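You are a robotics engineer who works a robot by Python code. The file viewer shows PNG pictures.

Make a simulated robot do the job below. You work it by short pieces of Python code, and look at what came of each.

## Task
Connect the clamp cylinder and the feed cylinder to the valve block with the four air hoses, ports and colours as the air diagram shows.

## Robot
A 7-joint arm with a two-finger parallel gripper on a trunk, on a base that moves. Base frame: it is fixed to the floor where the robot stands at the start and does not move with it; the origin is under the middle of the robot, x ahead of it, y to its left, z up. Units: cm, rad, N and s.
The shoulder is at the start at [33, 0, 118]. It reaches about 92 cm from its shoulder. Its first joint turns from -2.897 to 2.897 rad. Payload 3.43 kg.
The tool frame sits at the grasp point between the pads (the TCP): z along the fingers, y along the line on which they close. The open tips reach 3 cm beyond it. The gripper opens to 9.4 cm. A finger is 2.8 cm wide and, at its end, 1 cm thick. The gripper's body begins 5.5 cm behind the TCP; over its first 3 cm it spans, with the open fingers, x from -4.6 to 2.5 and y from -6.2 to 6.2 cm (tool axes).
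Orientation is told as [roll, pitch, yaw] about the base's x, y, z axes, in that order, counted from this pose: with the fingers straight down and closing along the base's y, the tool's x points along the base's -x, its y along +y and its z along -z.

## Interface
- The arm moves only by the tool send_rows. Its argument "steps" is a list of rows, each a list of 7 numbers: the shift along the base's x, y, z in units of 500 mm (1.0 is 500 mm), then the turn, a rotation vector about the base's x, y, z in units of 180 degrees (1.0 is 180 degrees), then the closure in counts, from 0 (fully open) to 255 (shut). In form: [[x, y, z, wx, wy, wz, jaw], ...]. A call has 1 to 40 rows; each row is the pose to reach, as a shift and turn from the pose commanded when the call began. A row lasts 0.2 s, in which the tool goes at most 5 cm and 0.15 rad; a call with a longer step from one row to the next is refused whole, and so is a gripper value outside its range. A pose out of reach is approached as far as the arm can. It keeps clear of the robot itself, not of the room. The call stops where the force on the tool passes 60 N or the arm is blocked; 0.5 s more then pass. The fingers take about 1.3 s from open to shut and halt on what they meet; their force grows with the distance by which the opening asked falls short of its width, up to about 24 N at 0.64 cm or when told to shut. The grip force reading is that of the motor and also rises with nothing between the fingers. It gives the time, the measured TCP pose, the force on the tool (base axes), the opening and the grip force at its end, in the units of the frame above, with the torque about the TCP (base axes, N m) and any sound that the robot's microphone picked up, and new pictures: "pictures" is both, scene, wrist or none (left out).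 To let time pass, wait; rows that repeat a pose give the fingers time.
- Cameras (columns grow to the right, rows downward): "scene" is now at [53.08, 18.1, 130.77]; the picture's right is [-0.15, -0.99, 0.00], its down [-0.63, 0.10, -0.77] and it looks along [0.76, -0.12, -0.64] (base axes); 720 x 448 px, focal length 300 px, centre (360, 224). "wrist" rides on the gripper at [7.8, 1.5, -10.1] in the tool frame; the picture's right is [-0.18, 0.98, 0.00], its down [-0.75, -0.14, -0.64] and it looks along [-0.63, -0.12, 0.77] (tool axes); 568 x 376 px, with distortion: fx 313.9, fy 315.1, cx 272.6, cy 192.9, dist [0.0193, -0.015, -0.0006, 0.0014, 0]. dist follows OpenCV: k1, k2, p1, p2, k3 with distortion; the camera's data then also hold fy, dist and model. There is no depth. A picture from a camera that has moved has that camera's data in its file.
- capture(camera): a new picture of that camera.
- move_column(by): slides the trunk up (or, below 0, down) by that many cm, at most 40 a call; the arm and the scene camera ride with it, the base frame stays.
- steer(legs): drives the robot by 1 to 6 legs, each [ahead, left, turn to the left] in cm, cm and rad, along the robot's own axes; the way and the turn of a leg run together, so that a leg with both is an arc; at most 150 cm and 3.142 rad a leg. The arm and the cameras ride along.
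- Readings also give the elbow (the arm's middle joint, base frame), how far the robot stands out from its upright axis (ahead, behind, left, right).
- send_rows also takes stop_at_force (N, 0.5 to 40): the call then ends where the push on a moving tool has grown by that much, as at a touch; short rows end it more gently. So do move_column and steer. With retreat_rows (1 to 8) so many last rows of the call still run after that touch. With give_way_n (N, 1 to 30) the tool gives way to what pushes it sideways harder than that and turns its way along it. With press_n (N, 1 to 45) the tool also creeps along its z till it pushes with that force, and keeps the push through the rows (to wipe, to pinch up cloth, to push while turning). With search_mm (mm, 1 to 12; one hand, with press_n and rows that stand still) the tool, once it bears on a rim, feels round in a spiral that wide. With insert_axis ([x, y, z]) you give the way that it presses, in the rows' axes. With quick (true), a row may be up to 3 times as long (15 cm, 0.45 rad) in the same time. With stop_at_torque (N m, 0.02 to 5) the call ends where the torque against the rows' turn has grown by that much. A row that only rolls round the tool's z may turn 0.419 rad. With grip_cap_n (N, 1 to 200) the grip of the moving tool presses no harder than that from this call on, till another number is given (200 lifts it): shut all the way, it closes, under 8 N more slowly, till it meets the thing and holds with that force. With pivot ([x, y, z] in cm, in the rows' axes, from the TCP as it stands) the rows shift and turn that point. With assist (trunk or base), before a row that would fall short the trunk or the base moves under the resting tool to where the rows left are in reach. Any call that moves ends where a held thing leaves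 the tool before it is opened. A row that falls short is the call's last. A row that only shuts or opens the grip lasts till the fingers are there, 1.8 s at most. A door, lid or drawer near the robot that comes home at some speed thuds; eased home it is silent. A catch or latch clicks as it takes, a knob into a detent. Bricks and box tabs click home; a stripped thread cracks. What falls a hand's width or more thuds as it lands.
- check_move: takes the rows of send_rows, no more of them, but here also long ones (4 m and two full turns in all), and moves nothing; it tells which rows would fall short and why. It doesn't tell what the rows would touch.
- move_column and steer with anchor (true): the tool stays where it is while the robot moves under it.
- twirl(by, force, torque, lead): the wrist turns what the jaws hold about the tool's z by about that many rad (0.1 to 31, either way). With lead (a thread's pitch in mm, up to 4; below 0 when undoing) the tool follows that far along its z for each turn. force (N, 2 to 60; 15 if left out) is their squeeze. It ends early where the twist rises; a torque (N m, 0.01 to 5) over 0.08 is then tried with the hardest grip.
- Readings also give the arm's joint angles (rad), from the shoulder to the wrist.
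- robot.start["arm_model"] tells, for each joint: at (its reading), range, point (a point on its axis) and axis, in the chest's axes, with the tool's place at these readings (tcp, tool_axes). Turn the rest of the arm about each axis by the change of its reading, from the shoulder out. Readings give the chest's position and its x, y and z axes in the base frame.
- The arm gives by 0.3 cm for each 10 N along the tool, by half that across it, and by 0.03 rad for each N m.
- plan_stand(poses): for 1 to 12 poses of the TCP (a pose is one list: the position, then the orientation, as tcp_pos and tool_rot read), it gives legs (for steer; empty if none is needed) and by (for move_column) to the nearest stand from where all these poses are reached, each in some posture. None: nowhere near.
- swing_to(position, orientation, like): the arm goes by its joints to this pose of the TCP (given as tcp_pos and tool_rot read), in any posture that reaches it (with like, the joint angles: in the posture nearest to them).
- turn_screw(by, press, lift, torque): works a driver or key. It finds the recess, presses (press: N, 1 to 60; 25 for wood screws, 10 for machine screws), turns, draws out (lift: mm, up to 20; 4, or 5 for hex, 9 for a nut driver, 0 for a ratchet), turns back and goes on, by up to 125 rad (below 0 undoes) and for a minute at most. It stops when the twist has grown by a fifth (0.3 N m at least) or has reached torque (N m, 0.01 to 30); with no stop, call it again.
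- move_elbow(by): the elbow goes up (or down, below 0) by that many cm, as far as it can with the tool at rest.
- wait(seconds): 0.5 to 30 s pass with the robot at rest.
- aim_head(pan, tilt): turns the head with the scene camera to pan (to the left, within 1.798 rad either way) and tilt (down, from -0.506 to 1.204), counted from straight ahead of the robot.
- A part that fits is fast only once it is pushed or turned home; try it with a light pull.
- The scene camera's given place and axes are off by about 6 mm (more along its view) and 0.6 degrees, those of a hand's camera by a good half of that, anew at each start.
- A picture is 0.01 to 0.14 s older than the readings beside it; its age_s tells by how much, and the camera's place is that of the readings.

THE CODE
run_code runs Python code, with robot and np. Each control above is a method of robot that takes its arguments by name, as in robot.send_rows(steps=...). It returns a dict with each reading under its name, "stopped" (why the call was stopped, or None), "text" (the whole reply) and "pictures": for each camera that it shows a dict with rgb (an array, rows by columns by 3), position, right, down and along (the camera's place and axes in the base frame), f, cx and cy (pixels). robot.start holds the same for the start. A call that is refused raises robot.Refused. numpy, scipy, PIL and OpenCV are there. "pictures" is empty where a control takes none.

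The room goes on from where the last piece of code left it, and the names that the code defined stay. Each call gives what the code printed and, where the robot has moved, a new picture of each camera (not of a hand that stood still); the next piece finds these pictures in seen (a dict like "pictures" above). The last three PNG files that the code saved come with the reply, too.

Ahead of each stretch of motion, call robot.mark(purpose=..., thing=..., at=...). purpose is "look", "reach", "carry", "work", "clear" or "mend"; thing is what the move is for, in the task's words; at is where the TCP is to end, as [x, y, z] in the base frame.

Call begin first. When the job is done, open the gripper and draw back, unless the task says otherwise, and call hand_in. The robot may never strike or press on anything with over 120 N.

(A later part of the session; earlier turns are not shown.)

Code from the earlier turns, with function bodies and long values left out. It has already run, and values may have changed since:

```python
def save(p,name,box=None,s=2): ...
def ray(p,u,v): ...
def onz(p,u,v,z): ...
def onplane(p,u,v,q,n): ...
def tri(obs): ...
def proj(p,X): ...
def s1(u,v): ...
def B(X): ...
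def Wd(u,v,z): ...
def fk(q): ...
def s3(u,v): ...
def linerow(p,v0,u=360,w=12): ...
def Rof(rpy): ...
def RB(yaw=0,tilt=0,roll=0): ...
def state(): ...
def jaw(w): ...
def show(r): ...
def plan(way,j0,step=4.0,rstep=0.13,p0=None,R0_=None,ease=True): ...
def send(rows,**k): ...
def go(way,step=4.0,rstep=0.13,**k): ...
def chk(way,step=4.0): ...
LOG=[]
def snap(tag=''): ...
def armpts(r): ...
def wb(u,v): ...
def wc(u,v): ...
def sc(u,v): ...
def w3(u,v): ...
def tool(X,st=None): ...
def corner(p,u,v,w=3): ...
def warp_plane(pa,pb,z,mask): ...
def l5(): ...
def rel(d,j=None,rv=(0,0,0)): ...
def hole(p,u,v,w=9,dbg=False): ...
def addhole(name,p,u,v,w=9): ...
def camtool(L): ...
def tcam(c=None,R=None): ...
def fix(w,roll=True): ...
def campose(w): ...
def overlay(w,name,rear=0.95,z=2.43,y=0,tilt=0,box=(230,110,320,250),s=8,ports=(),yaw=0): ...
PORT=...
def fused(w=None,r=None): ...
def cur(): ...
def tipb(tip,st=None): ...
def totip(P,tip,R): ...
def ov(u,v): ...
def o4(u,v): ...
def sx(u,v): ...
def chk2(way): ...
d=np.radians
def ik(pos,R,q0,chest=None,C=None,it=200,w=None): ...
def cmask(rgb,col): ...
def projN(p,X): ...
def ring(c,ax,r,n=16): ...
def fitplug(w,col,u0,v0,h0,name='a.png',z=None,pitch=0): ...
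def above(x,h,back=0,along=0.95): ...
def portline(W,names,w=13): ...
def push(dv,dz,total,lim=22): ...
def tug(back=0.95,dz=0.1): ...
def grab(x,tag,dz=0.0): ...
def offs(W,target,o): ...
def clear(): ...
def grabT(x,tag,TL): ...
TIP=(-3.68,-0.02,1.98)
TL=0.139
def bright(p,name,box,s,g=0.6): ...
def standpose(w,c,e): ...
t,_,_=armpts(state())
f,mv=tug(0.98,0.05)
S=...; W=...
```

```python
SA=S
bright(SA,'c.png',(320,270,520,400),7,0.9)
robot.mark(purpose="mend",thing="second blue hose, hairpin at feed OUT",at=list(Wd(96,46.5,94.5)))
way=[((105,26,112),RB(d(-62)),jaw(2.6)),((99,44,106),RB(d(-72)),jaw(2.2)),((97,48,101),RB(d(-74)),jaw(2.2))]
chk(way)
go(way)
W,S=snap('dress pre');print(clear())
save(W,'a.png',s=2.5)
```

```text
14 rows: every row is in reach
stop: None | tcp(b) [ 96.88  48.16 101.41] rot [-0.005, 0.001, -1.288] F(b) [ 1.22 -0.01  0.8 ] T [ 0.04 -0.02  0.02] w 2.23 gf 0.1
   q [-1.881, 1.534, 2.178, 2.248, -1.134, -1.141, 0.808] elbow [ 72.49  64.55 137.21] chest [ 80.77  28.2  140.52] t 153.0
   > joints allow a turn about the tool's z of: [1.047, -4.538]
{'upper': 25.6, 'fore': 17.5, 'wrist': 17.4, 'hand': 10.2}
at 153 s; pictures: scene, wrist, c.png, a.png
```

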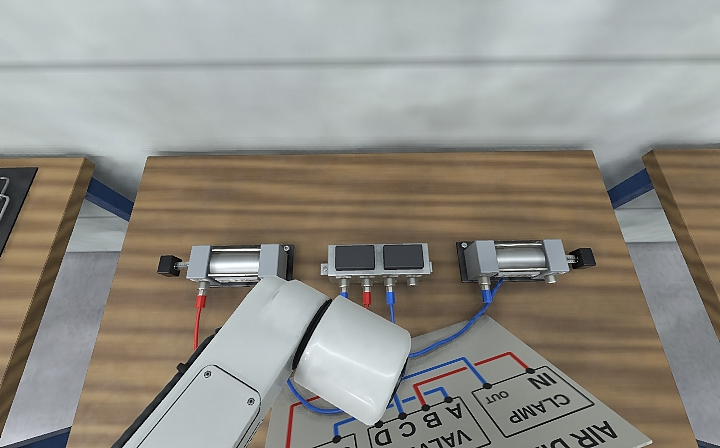

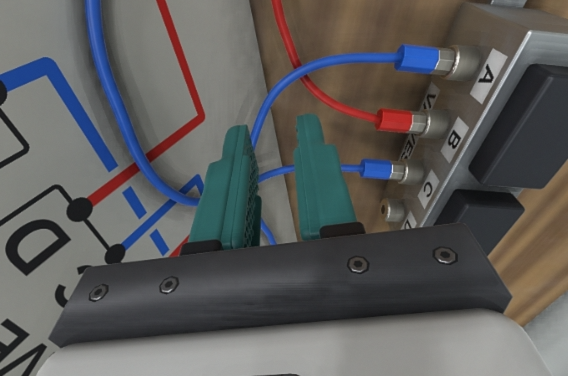

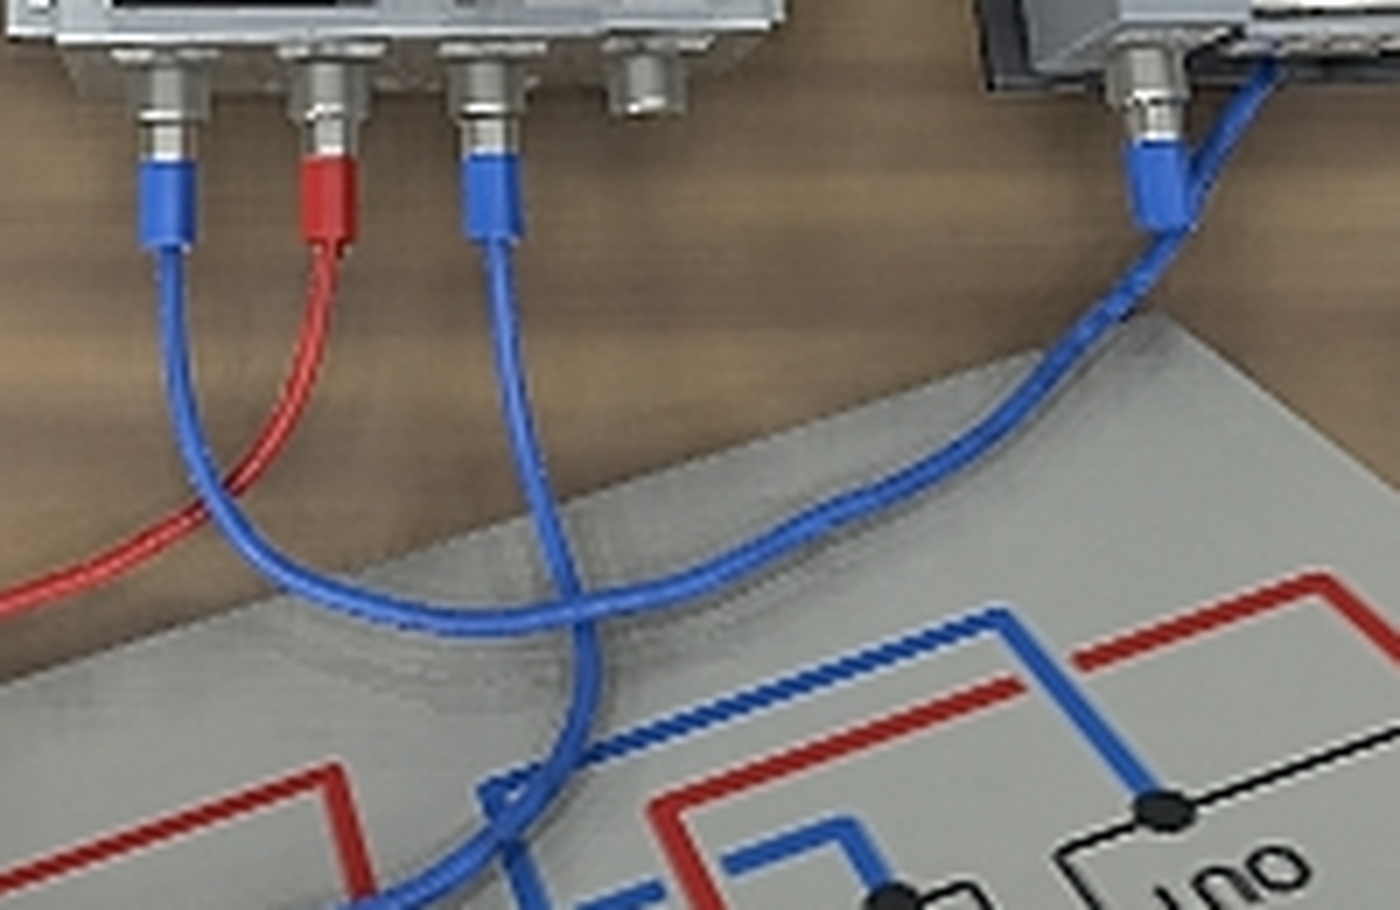

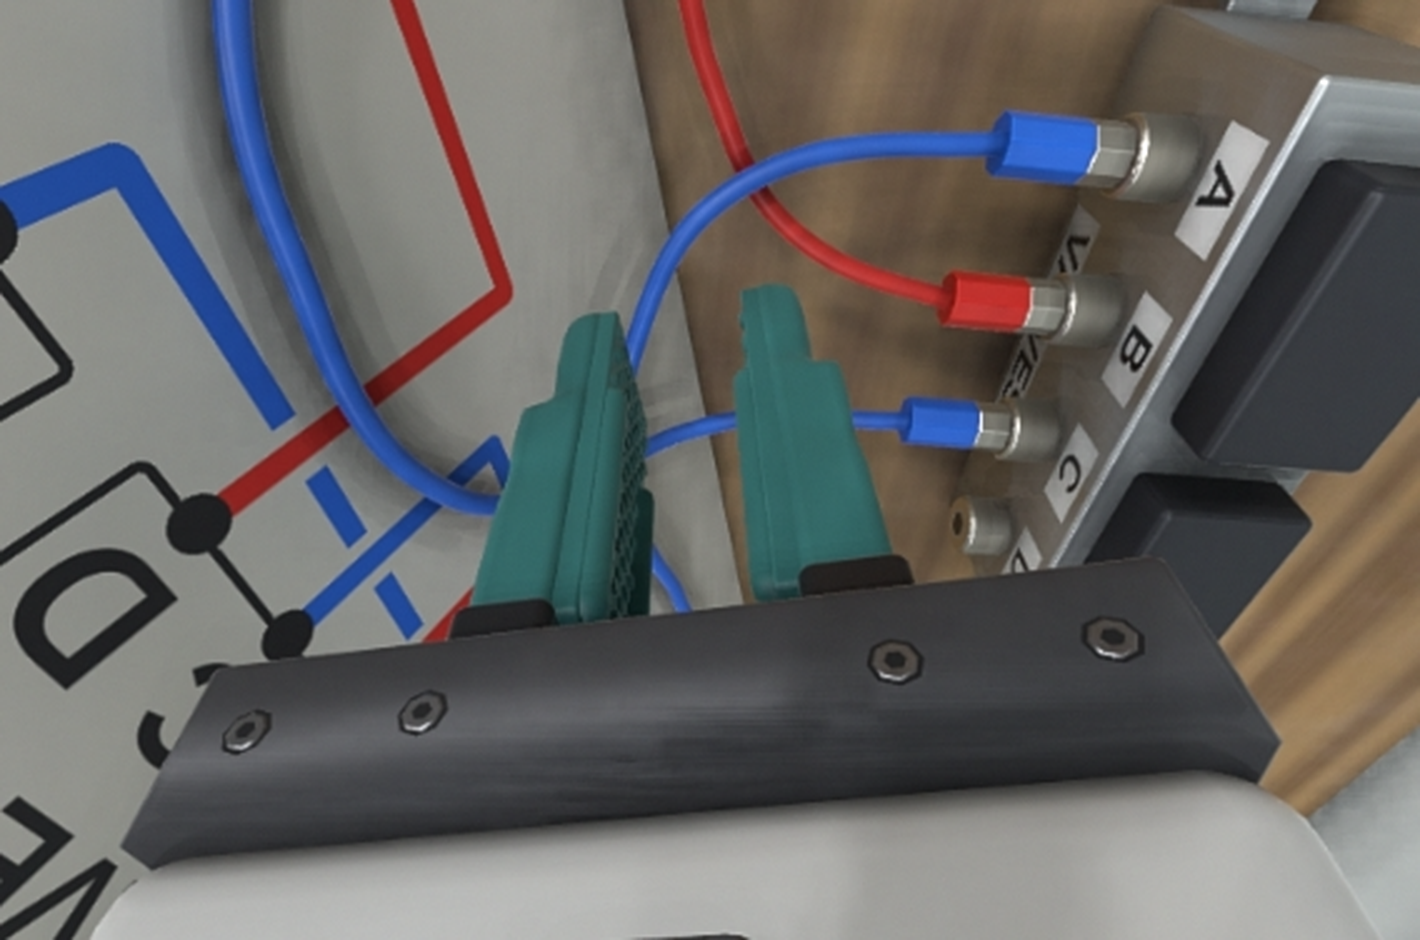

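```python
from scipy.interpolate import splprep,splev
cam=fix(W)
SAf=dict(SA);bias=Wd(104.5,50.77,90.52)-onz(SA,320+167/7,270+245/7,90.52+0.6);SAf['position']=SA['position']+bias;print('scene bias',B(bias))
wp=np.array([(985,146),(900,144),(830,152),(760,175),(700,215),(660,270),(637,335),(628,375)])/2.5-.5
tck,_=splprep(wp.T,s=0,k=3);WP=np.array(splev(np.linspace(0,1,200),tck)).T
c0=np.array([103.18,22.65,86.1]);ang=d(15.8);nb=np.array([np.cos(ang),np.sin(ang),0])
def bdist(P,c0=c0,nb=nb): return ((np.array(P)-c0)@nb+(P[2]-86.1)*np.tan(d(30)))  # level distance in front of the board's face
for u,v in [(168,270),(180,380),(215,495),(280,570),(325,594),(370,610),(420,621),(470,625)]:
    best=min(((tri([(SAf,320+u/7,270+v/7),(cam,*w)]),k) for k,w in enumerate(WP)),key=lambda t:sum(np.linalg.norm(np.cross(t[0][0]-o,dd)) for o,dd in(ray(SAf,320+u/7,270+v/7),ray(cam,*WP[t[1]]))))
    P=B(best[0][0]);print((u,v),P,best[0][1],best[1],'from board',round(bdist(P),2))
print('foot',[B(onz(cam,u/2.5,v/2.5,86.1)) for u,v in[(623,0),(741,600)]])
```

```text
scene bias [ 0.44  0.13 -0.6 ]
(168, 270) [103.86  50.74  90.21] [0.01, 0.01] 8 from board 10.68
(180, 380) [101.04  50.4   90.21] [0.01, 0.01] 53 from board 7.87
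(215, 495) [98.16 49.43 90.86] [0.0, 0.0] 102 from board 5.21
(280, 570) [96.39 47.76 91.58] [0.01, 0.01] 143 from board 3.47
(325, 594) [95.85 46.64 92.37] [0.0, 0.0] 166 from board 3.1
(370, 610) [95.54 45.59 93.81] [0.0, 0.0] 192 from board 3.35
(420, 621) [95.34 44.32 92.63] [0.11, 0.11] 199 from board 2.13
(470, 625) [95.2  42.92 90.43] [0.18, 0.18] 199 from board 0.34
foot [array([94.51, 52.46, 86.1 ]), array([101.51,  27.88,  86.1 ])]
at 153 s; pictures: none, as the robot has not moved
```

```python
hd=d(-95)
chk2([((96,46.5,94.3),RB(hd),200),((97,48.5,96),RB(d(-125),-0.25),255),((97.5,50.5,97.3),RB(d(-150),-0.5),255),((101,52.5,104),RB(d(-150),-0.5),200)])
go([((96.05,46.5,97.2),RB(hd),jaw(2.0)),((96.05,46.5,94.4),RB(hd),jaw(2.0))],step=1.2,stop_at_force=3)
W,S=snap('dress at');print(clear())
save(W,'a.png',s=2.5)
```

```text
every row is in reach
stop: None | tcp(b) [96.08 46.42 94.14] rot [0.001, -0.002, -1.659] F(b) [-0.41  0.04  0.1 ] T [ 0.   -0.02 -0.01] w 2.01 gf 0.1
   q [-1.785, 1.449, 2.353, 2.157, -0.962, -1.03, 1.056] elbow [ 75.68  64.23 133.47] chest [ 80.77  28.2  140.51] t 156.4
   > joints allow a turn about the tool's z of: [0.524, -5.061]
{'upper': 22.2, 'fore': 13.6, 'wrist': 12.9, 'hand': 5.8}
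at 156 s; pictures: scene, wrist, a.png
```

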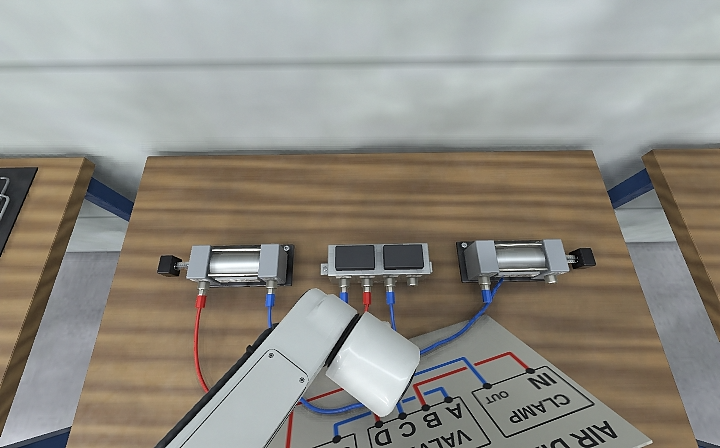

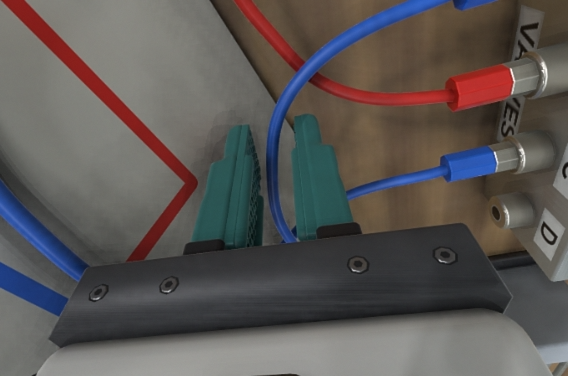

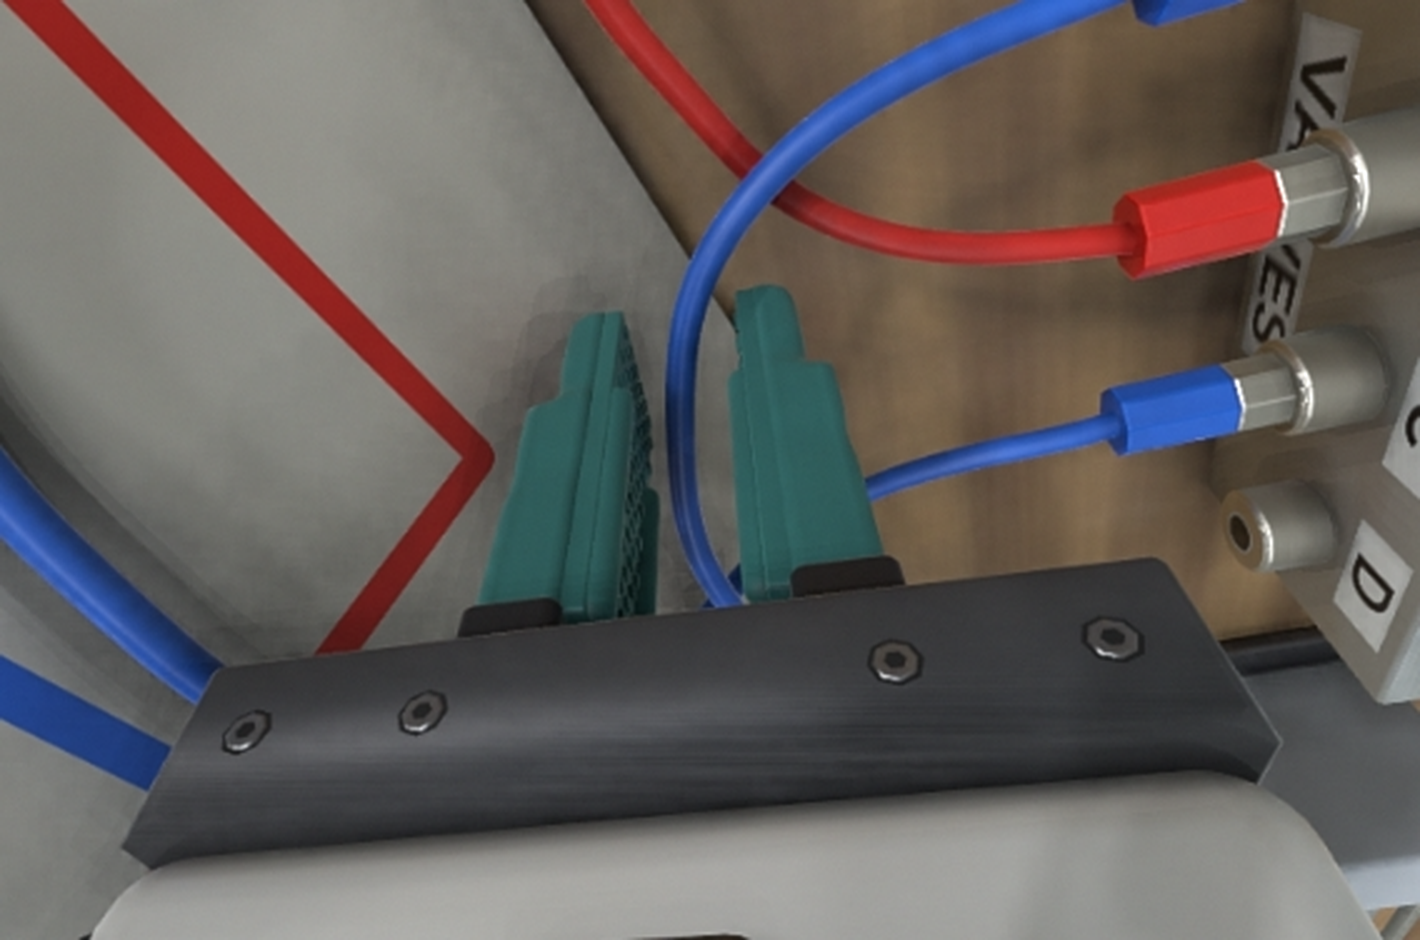

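```python
cam1=fix(LOG[-2]['W']);cam2=fix(W)
def center_rows(w,rows,u0,u1):
    out=[]
    for v in rows:
        r_=w['rgb'][v,u0:u1].astype(float);b=np.clip((r_[:,2]-r_[:,0])/ (r_[:,2]+r_[:,0]+1),0,None);mm=b>0.3
        out.append((u0+np.nonzero(mm)[0].mean(),v,int(mm.sum())))
    return out
C2=center_rows(W,[110,125,140,155,170,185,200,215],262,294);print(C2)
sp_=np.array([(168,270),(180,380),(215,495),(280,570),(325,594),(370,610),(420,621),(470,625),(580,608),(700,575)])/7+[320,270]
tck,_=splprep(sp_.T,s=0,k=3);SP=np.array(splev(np.linspace(0,1,400),tck)).T
for u,v,wd in C2:
    e=[tri([(SAf,*s_),(cam2,u,v)]) for s_ in SP[::2]];k=int(np.argmin([sum(np.linalg.norm(np.cross(X-o,dd)) for o,dd in(ray(SAf,*s_),ray(cam2,u,v))) for (X,_),s_ in zip(e,SP[::2])]))
    o,dd=ray(cam2,u,v);Xw=o+dd*(0.61*314/wd)/(dd@cam2['along'])
    print(v,'scene+wrist',B(e[k][0]),e[k][1],'by width',B(Xw))
for (u,v) in [(762,175),(680,375)]:
    pass
print('crossing with red',[B(onz(cam2,765/2.5,180/2.5,z)) for z in (90,91)])
print('board',[B(onz(cam2,u/2.5,v/2.5,86.1)) for u,v in[(526,0),(733,320)]])
```

```text
[(np.float64(280.0), 110, 13), (np.float64(275.0), 125, 13), (np.float64(272.5), 140, 12), (np.float64(273.15384615384613), 155, 13), (np.float64(271.5), 170, 10), (np.float64(272.0), 185, 8), (np.float64(273.5), 200, 10), (np.float64(277.0), 215, 9)]
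110 scene+wrist [96.92 48.42 91.58] [0.01, 0.01] by width [96.87 48.18 91.05]
125 scene+wrist [94.38 39.61 75.52] [0.0, 0.0] by width [96.5  47.73 91.5 ]
140 scene+wrist [96.37 47.68 92.72] [0.0, 0.0] by width [96.08 46.64 90.88]
155 scene+wrist [94.71 41.53 84.12] [0.0, 0.0] by width [96.13 46.72 92.4 ]
170 scene+wrist [96.24 47.37 94.51] [0.0, 0.0] by width [95.2  43.73 89.25]
185 scene+wrist [96.24 47.29 95.39] [0.0, 0.0] by width [94.23 40.19 86.08]
200 scene+wrist [96.32 47.38 96.38] [0.0, 0.0] by width [94.94 42.35 90.42]
215 scene+wrist [96.52 47.68 97.51] [0.0, 0.0] by width [94.59 40.19 89.46]
crossing with red [array([98.41, 49.19, 90.  ]), array([98.4 , 49.55, 91.  ])]
board [array([94.45, 52.66, 86.1 ]), array([96.89, 44.45, 86.1 ])]
at 156 s; pictures: none, as the robot has not moved
```

```python
send([rel((0.12,0,-0.4),jaw(1.65)),rel((0.25,0,-0.8),jaw(1.65)),rel((0.25,0,-0.8),255)],grip_cap_n=10)
W,S=snap('dress grip')
save(W,'a.png',s=2.5)
```

```text
stop: None | tcp(b) [96.36 46.39 93.27] rot [0.0, -0.002, -1.661] F(b) [ 0.68  0.82 -0.4 ] T [ 0.03  0.01 -0.03] w 0.57 gf 10.7
   q [-1.777, 1.431, 2.36, 2.133, -0.956, -1.023, 1.063] elbow [ 75.9   64.39 132.83] chest [ 80.77  28.2  140.51] t 158.3
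   > joints allow a turn about the tool's z of: [0.698, -5.061]
at 158 s; pictures: scene, wrist, a.png
```

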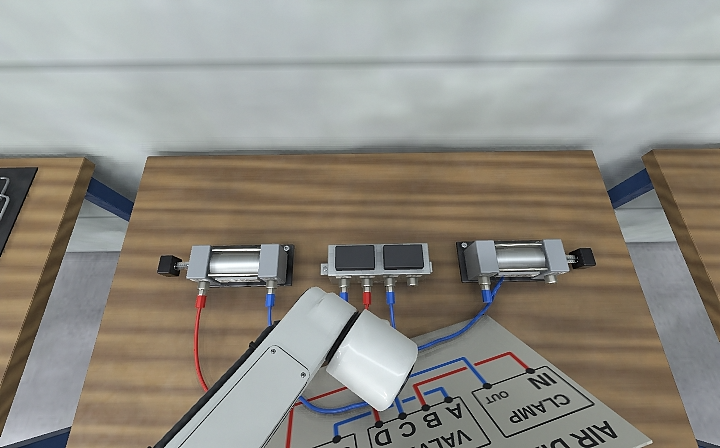

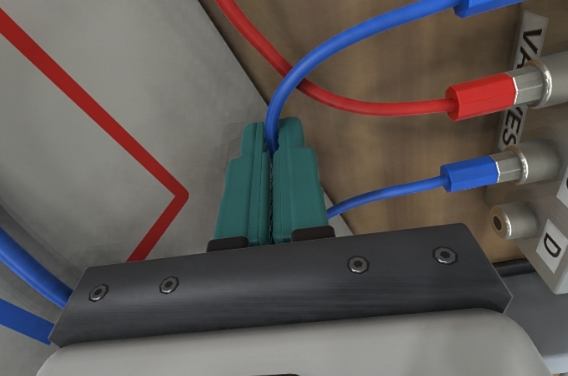

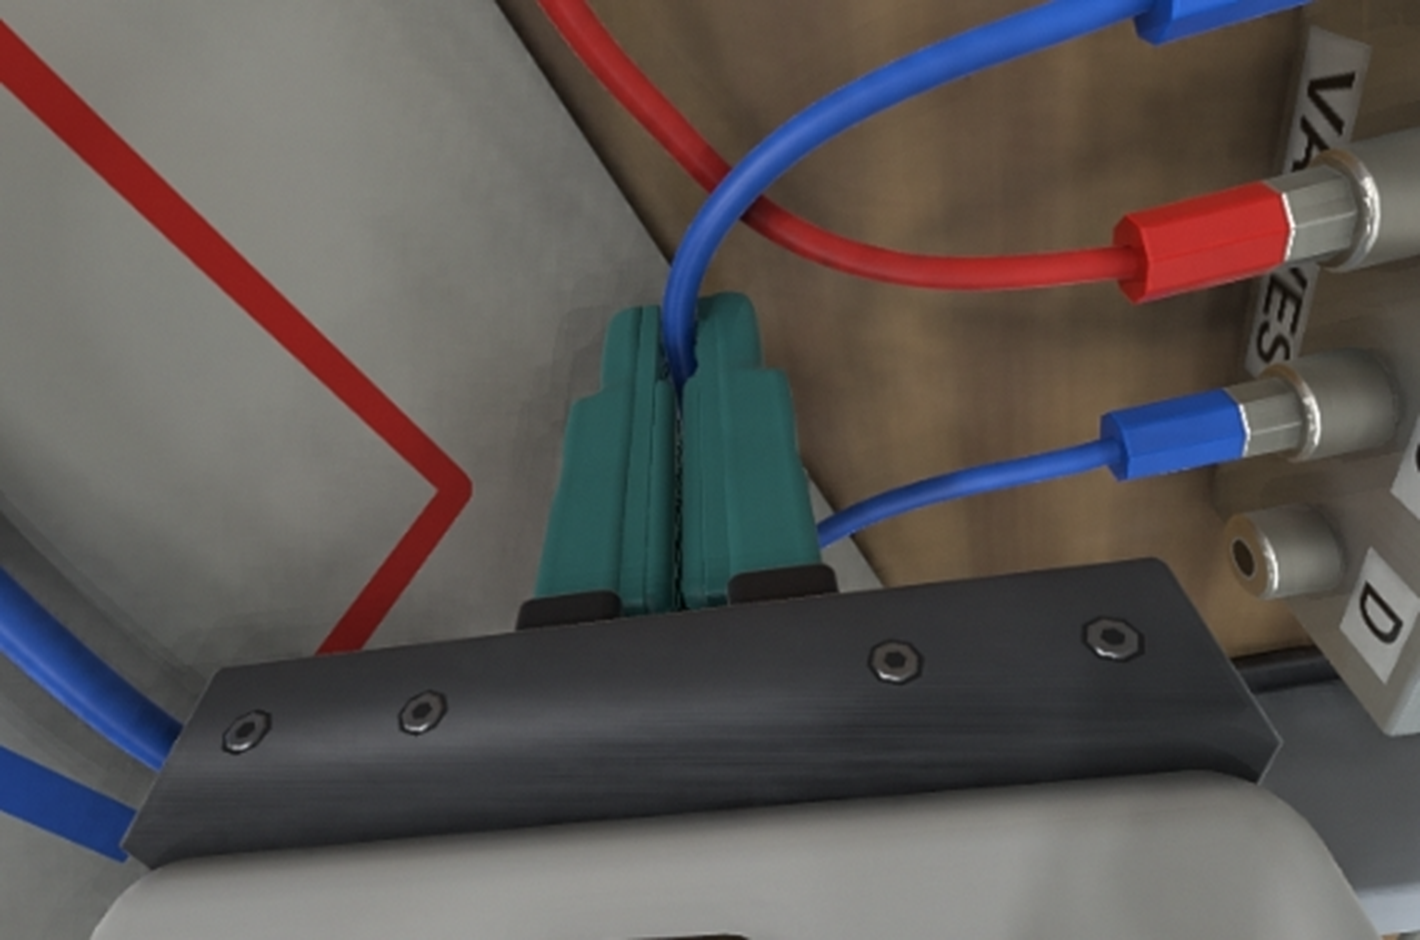

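```python
way=[((96.6,48.3,95.6),RB(d(-120),-0.22),255),((97.1,50.8,97.3),RB(d(-150),-0.5),255)]
chk(way,1.5)
go(way,step=1.5,rstep=0.1,stop_at_force=7)
W,S=snap('dress pulled');print(clear())
save(W,'a.png',s=2.5);bright(S,'b.png',(320,250,560,420),6,0.9)
```

```text
10 rows: every row is in reach
stop: None | tcp(b) [97.02 50.7  97.27] rot [0.0, -0.504, -2.616] F(b) [-1.05 -1.07  0.8 ] T [0.07 0.   0.05] w 0.57 gf 11.0
   q [-1.682, 1.433, 2.248, 1.772, -1.6, -1.342, 2.519] elbow [ 79.51  64.74 133.64] chest [ 80.59  28.21 141.  ] t 161.4
   > joints allow a turn about the tool's z of: [0.349, -5.411]
{'upper': 22.1, 'fore': 18.1, 'wrist': 22.8, 'hand': 10.9}
at 161 s; pictures: scene, wrist, a.png, b.png
```

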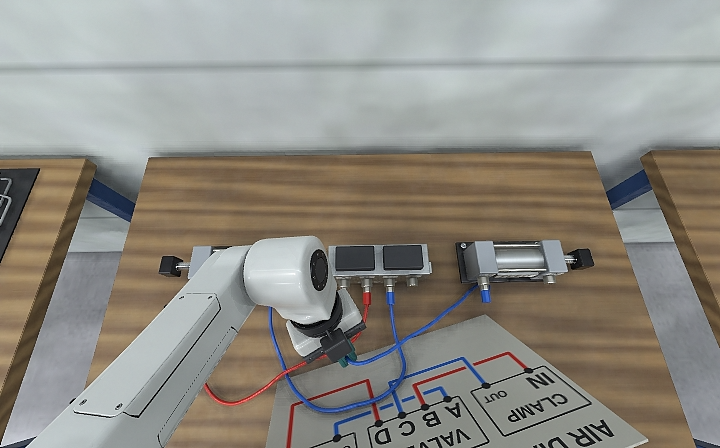

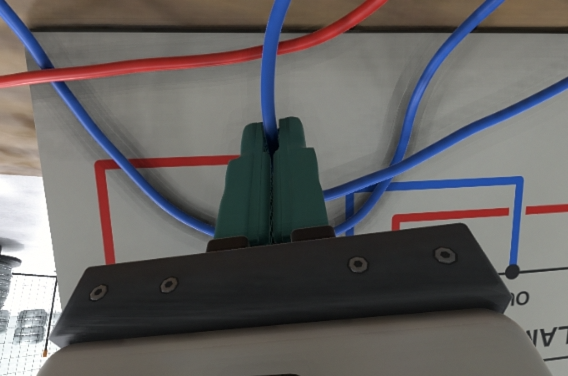

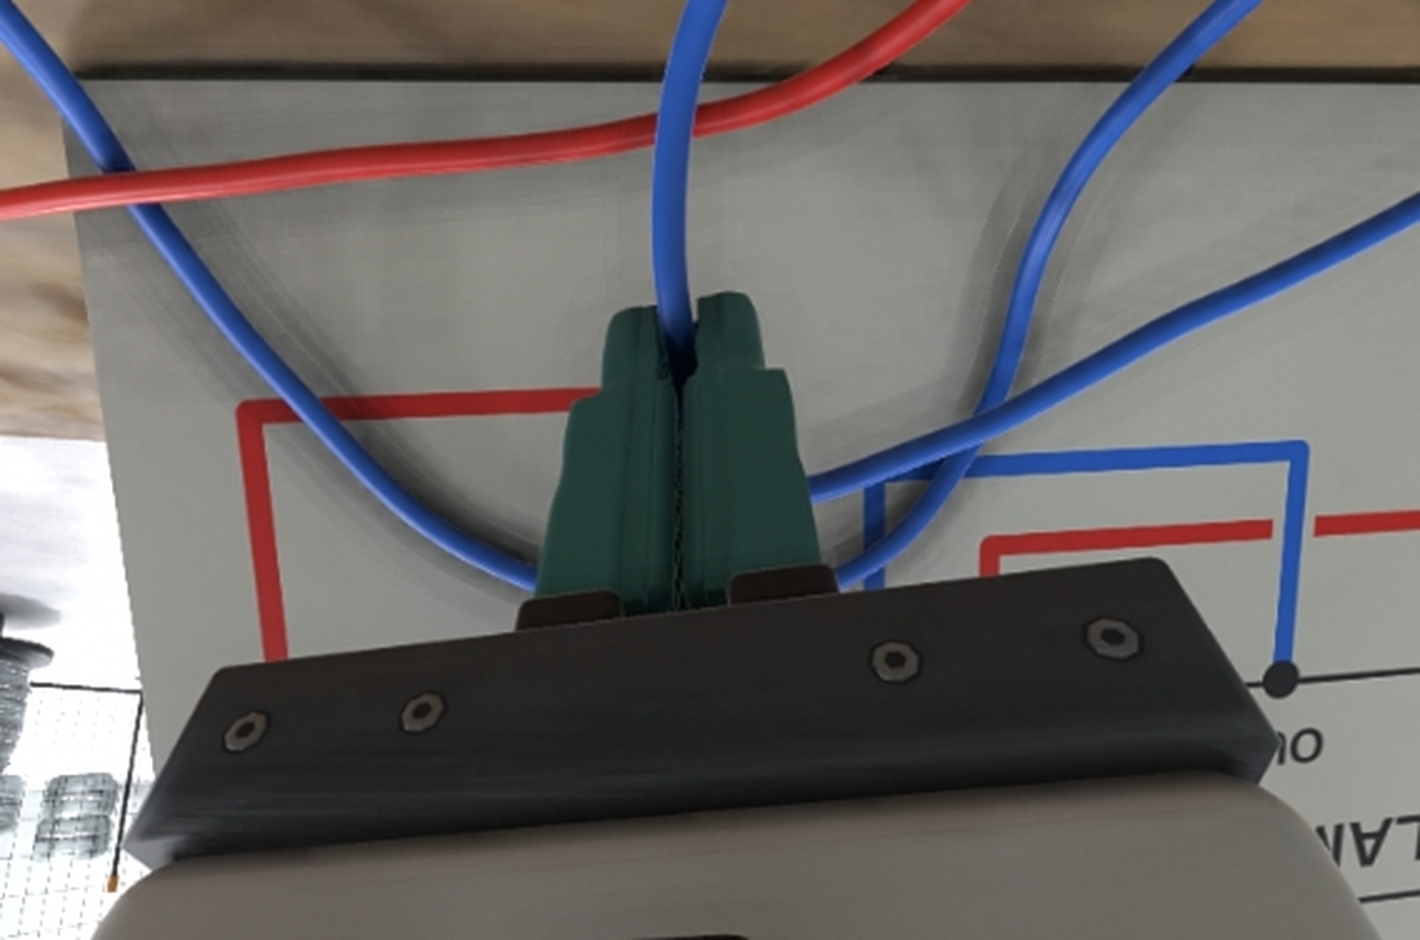

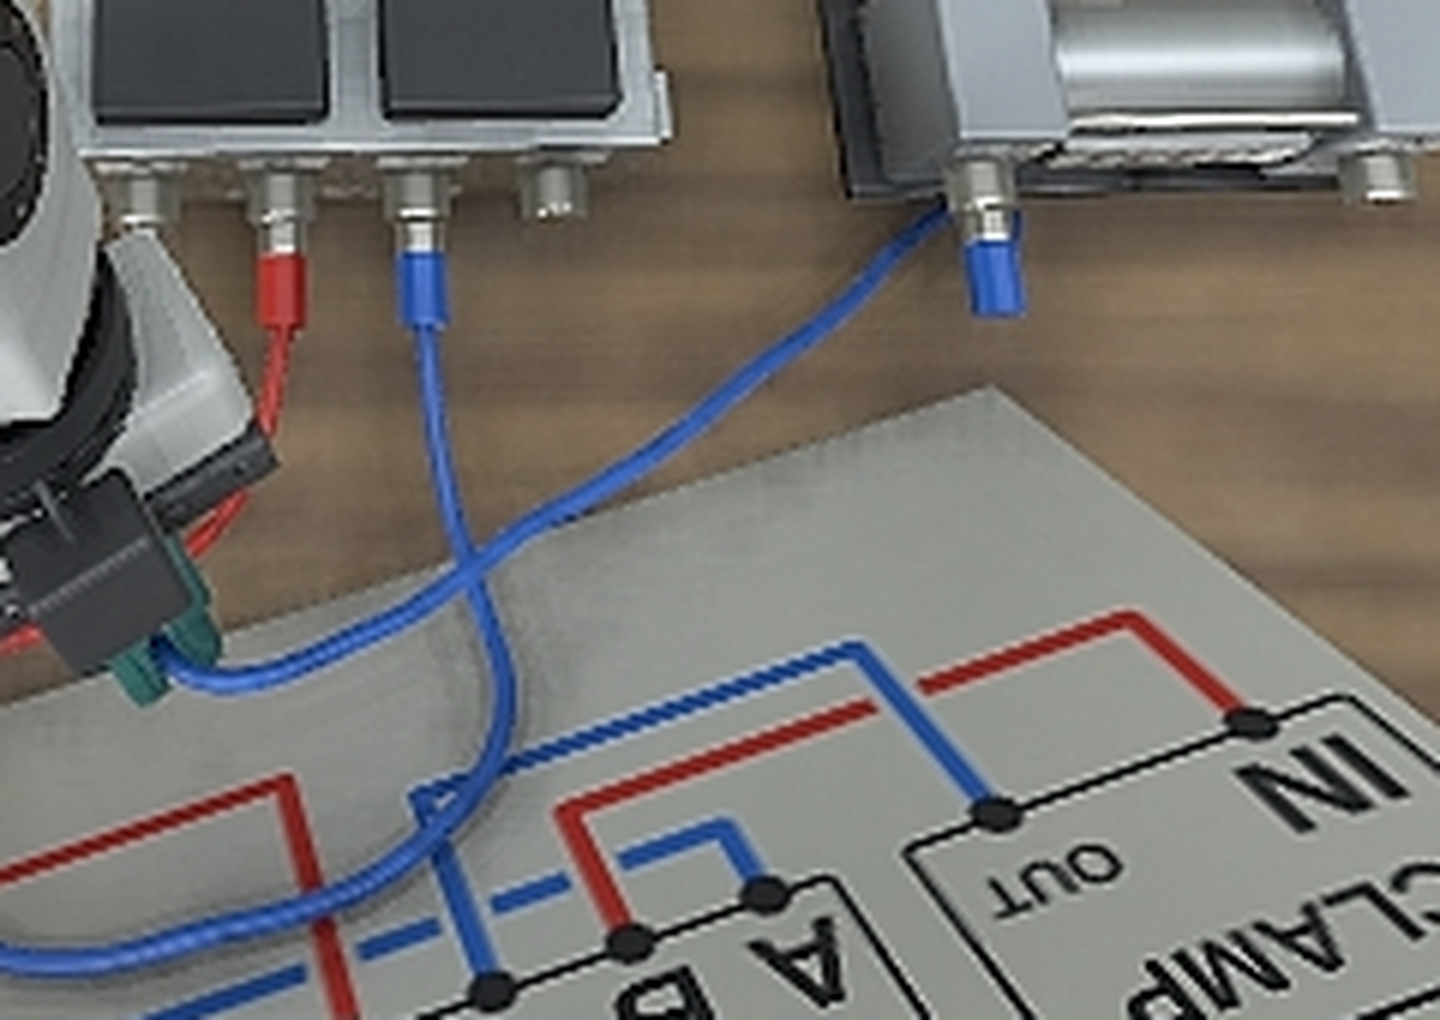

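```python
way=[((98.6,54.6,97.2),RB(d(-158),-0.5),255)]
chk(way,0.6)
go(way,step=0.6,stop_at_force=5)
W,S=snap('dress pulled2');print(clear())
bright(S,'b.png',(320,250,560,420),6,0.9)
```

```text
8 rows: every row is in reach
stop: None | tcp(b) [98.49 54.61 97.1 ] rot [-0.002, -0.498, -2.759] F(b) [-1.72  0.64 -0.2 ] T [0.03 0.03 0.  ] w 0.57 gf 10.7
   q [-1.641, 1.443, 2.231, 1.662, -1.592, -1.381, 2.714] elbow [ 81.19  64.72 133.98] chest [ 80.59  28.22 141.  ] t 163.6
   > joints allow a turn about the tool's z of: [0.175, -5.585]
{'upper': 22.5, 'fore': 19.8, 'wrist': 24.7, 'hand': 12.6}
at 164 s; pictures: scene, wrist, b.png
```

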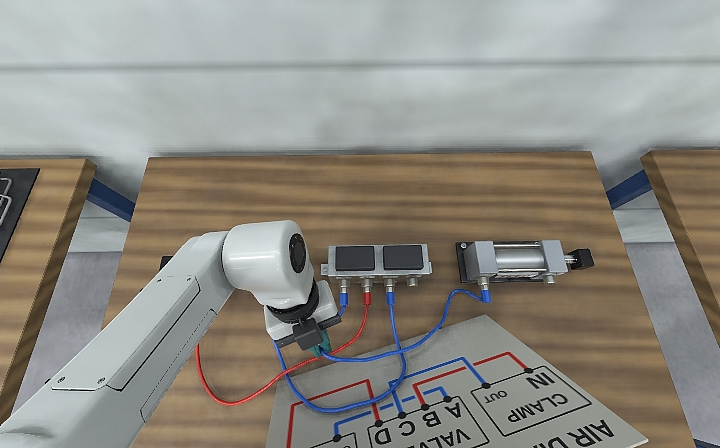

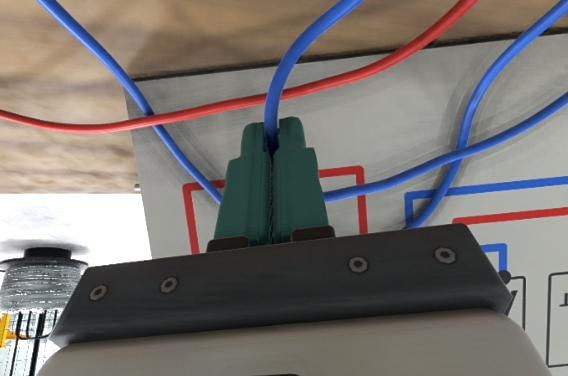

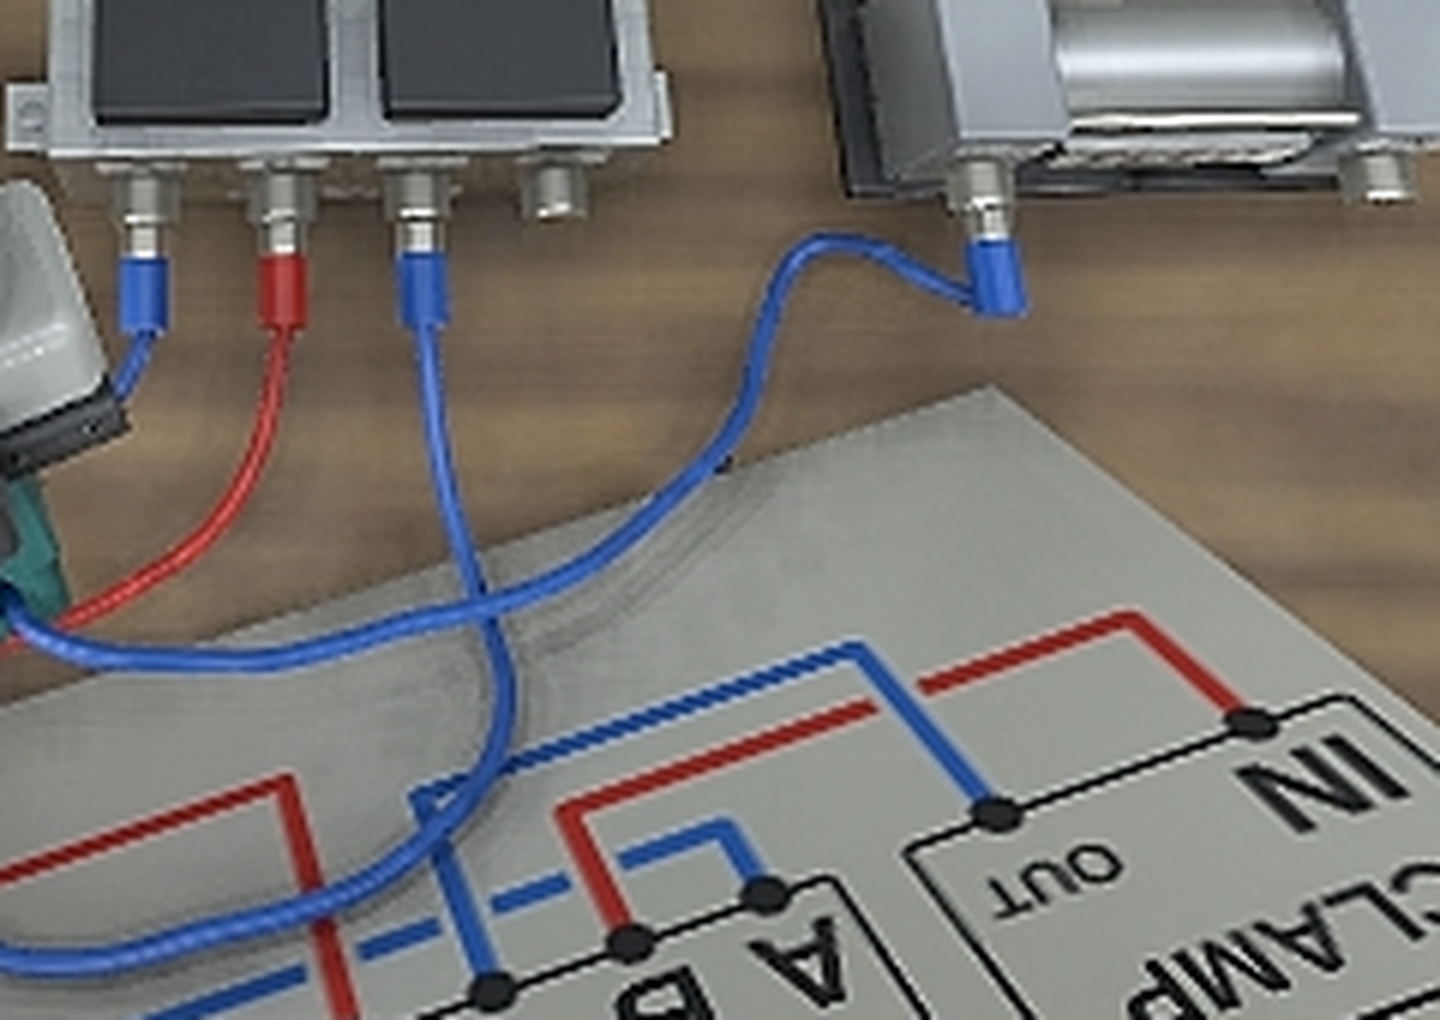

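```python
way=[((97.6,52.4,97.9),RB(d(-155),-0.72),255)]
chk(way,1.0)
go(way,step=1.0,rstep=0.07)
robot.mark(purpose="clear",thing="second blue hose",at=list(Wd(103,45,112)))
send([rel((0,0,0),jaw(2.4))],grip_cap_n=200)
way=[((100.5,53.8,102.5),RB(d(-150),-0.6),jaw(2.4)),((104,42,112),RB(d(-115),-0.2),jaw(3.0)),((103,18,117),RB(d(-95),0),jaw(3.4)),((99,4,117),RB(d(-90),0),jaw(3.4))]
chk(way)
go(way)
W,S=snap('dress done');print(clear())
bright(S,'b.png',(180,230,620,448),3.2,0.9)
```

```text
3 rows: every row is in reach
stop: None | tcp(b) [97.6  52.23 97.95] rot [-0.001, -0.713, -2.705] F(b) [-0.17 -0.84 -0.1 ] T [-0.01 -0.01  0.01] w 0.57 gf 10.7
   q [-1.599, 1.375, 2.215, 1.588, -1.681, -1.573, 2.681] elbow [ 83.1   64.27 131.39] chest [ 80.6   28.21 141.02] t 165.0
   > joints allow a turn about the tool's z of: [0.175, -3.316]
stop: None | tcp(b) [97.6  52.25 97.92] rot [-0.001, -0.713, -2.705] F(b) [0.01 0.61 0.5 ] T [0.01 0.   0.  ] w 2.33 gf 0.1
   q [-1.599, 1.374, 2.215, 1.587, -1.681, -1.573, 2.683] elbow [ 83.1   64.27 131.39] chest [ 80.6   28.21 141.02] t 166.0
   > mean force: [-0.01, -0.24, -0.13]
   > joints allow a turn about the tool's z of: [0.175, -3.316]
18 rows: every row is in reach
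stop: None | tcp(b) [ 98.72   4.05 117.09] rot [-0.002, -0.005, -1.572] F(b) [ 0.02  0.51 -0.2 ] T [ 0.01 -0.01  0.01] w 3.96 gf 0.0
   q [-0.192, 1.349, 1.552, 2.278, -1.412, -1.724, -0.503] elbow [117.05  31.16 133.2 ] chest [ 80.6   28.19 140.99] t 170.5
   > joints allow a turn about the tool's z of: [3.491, -2.443]
{'upper': 26.3, 'fore': 30.6, 'wrist': 28.3, 'hand': 17.5}
at 171 s; pictures: scene, wrist, b.png
```

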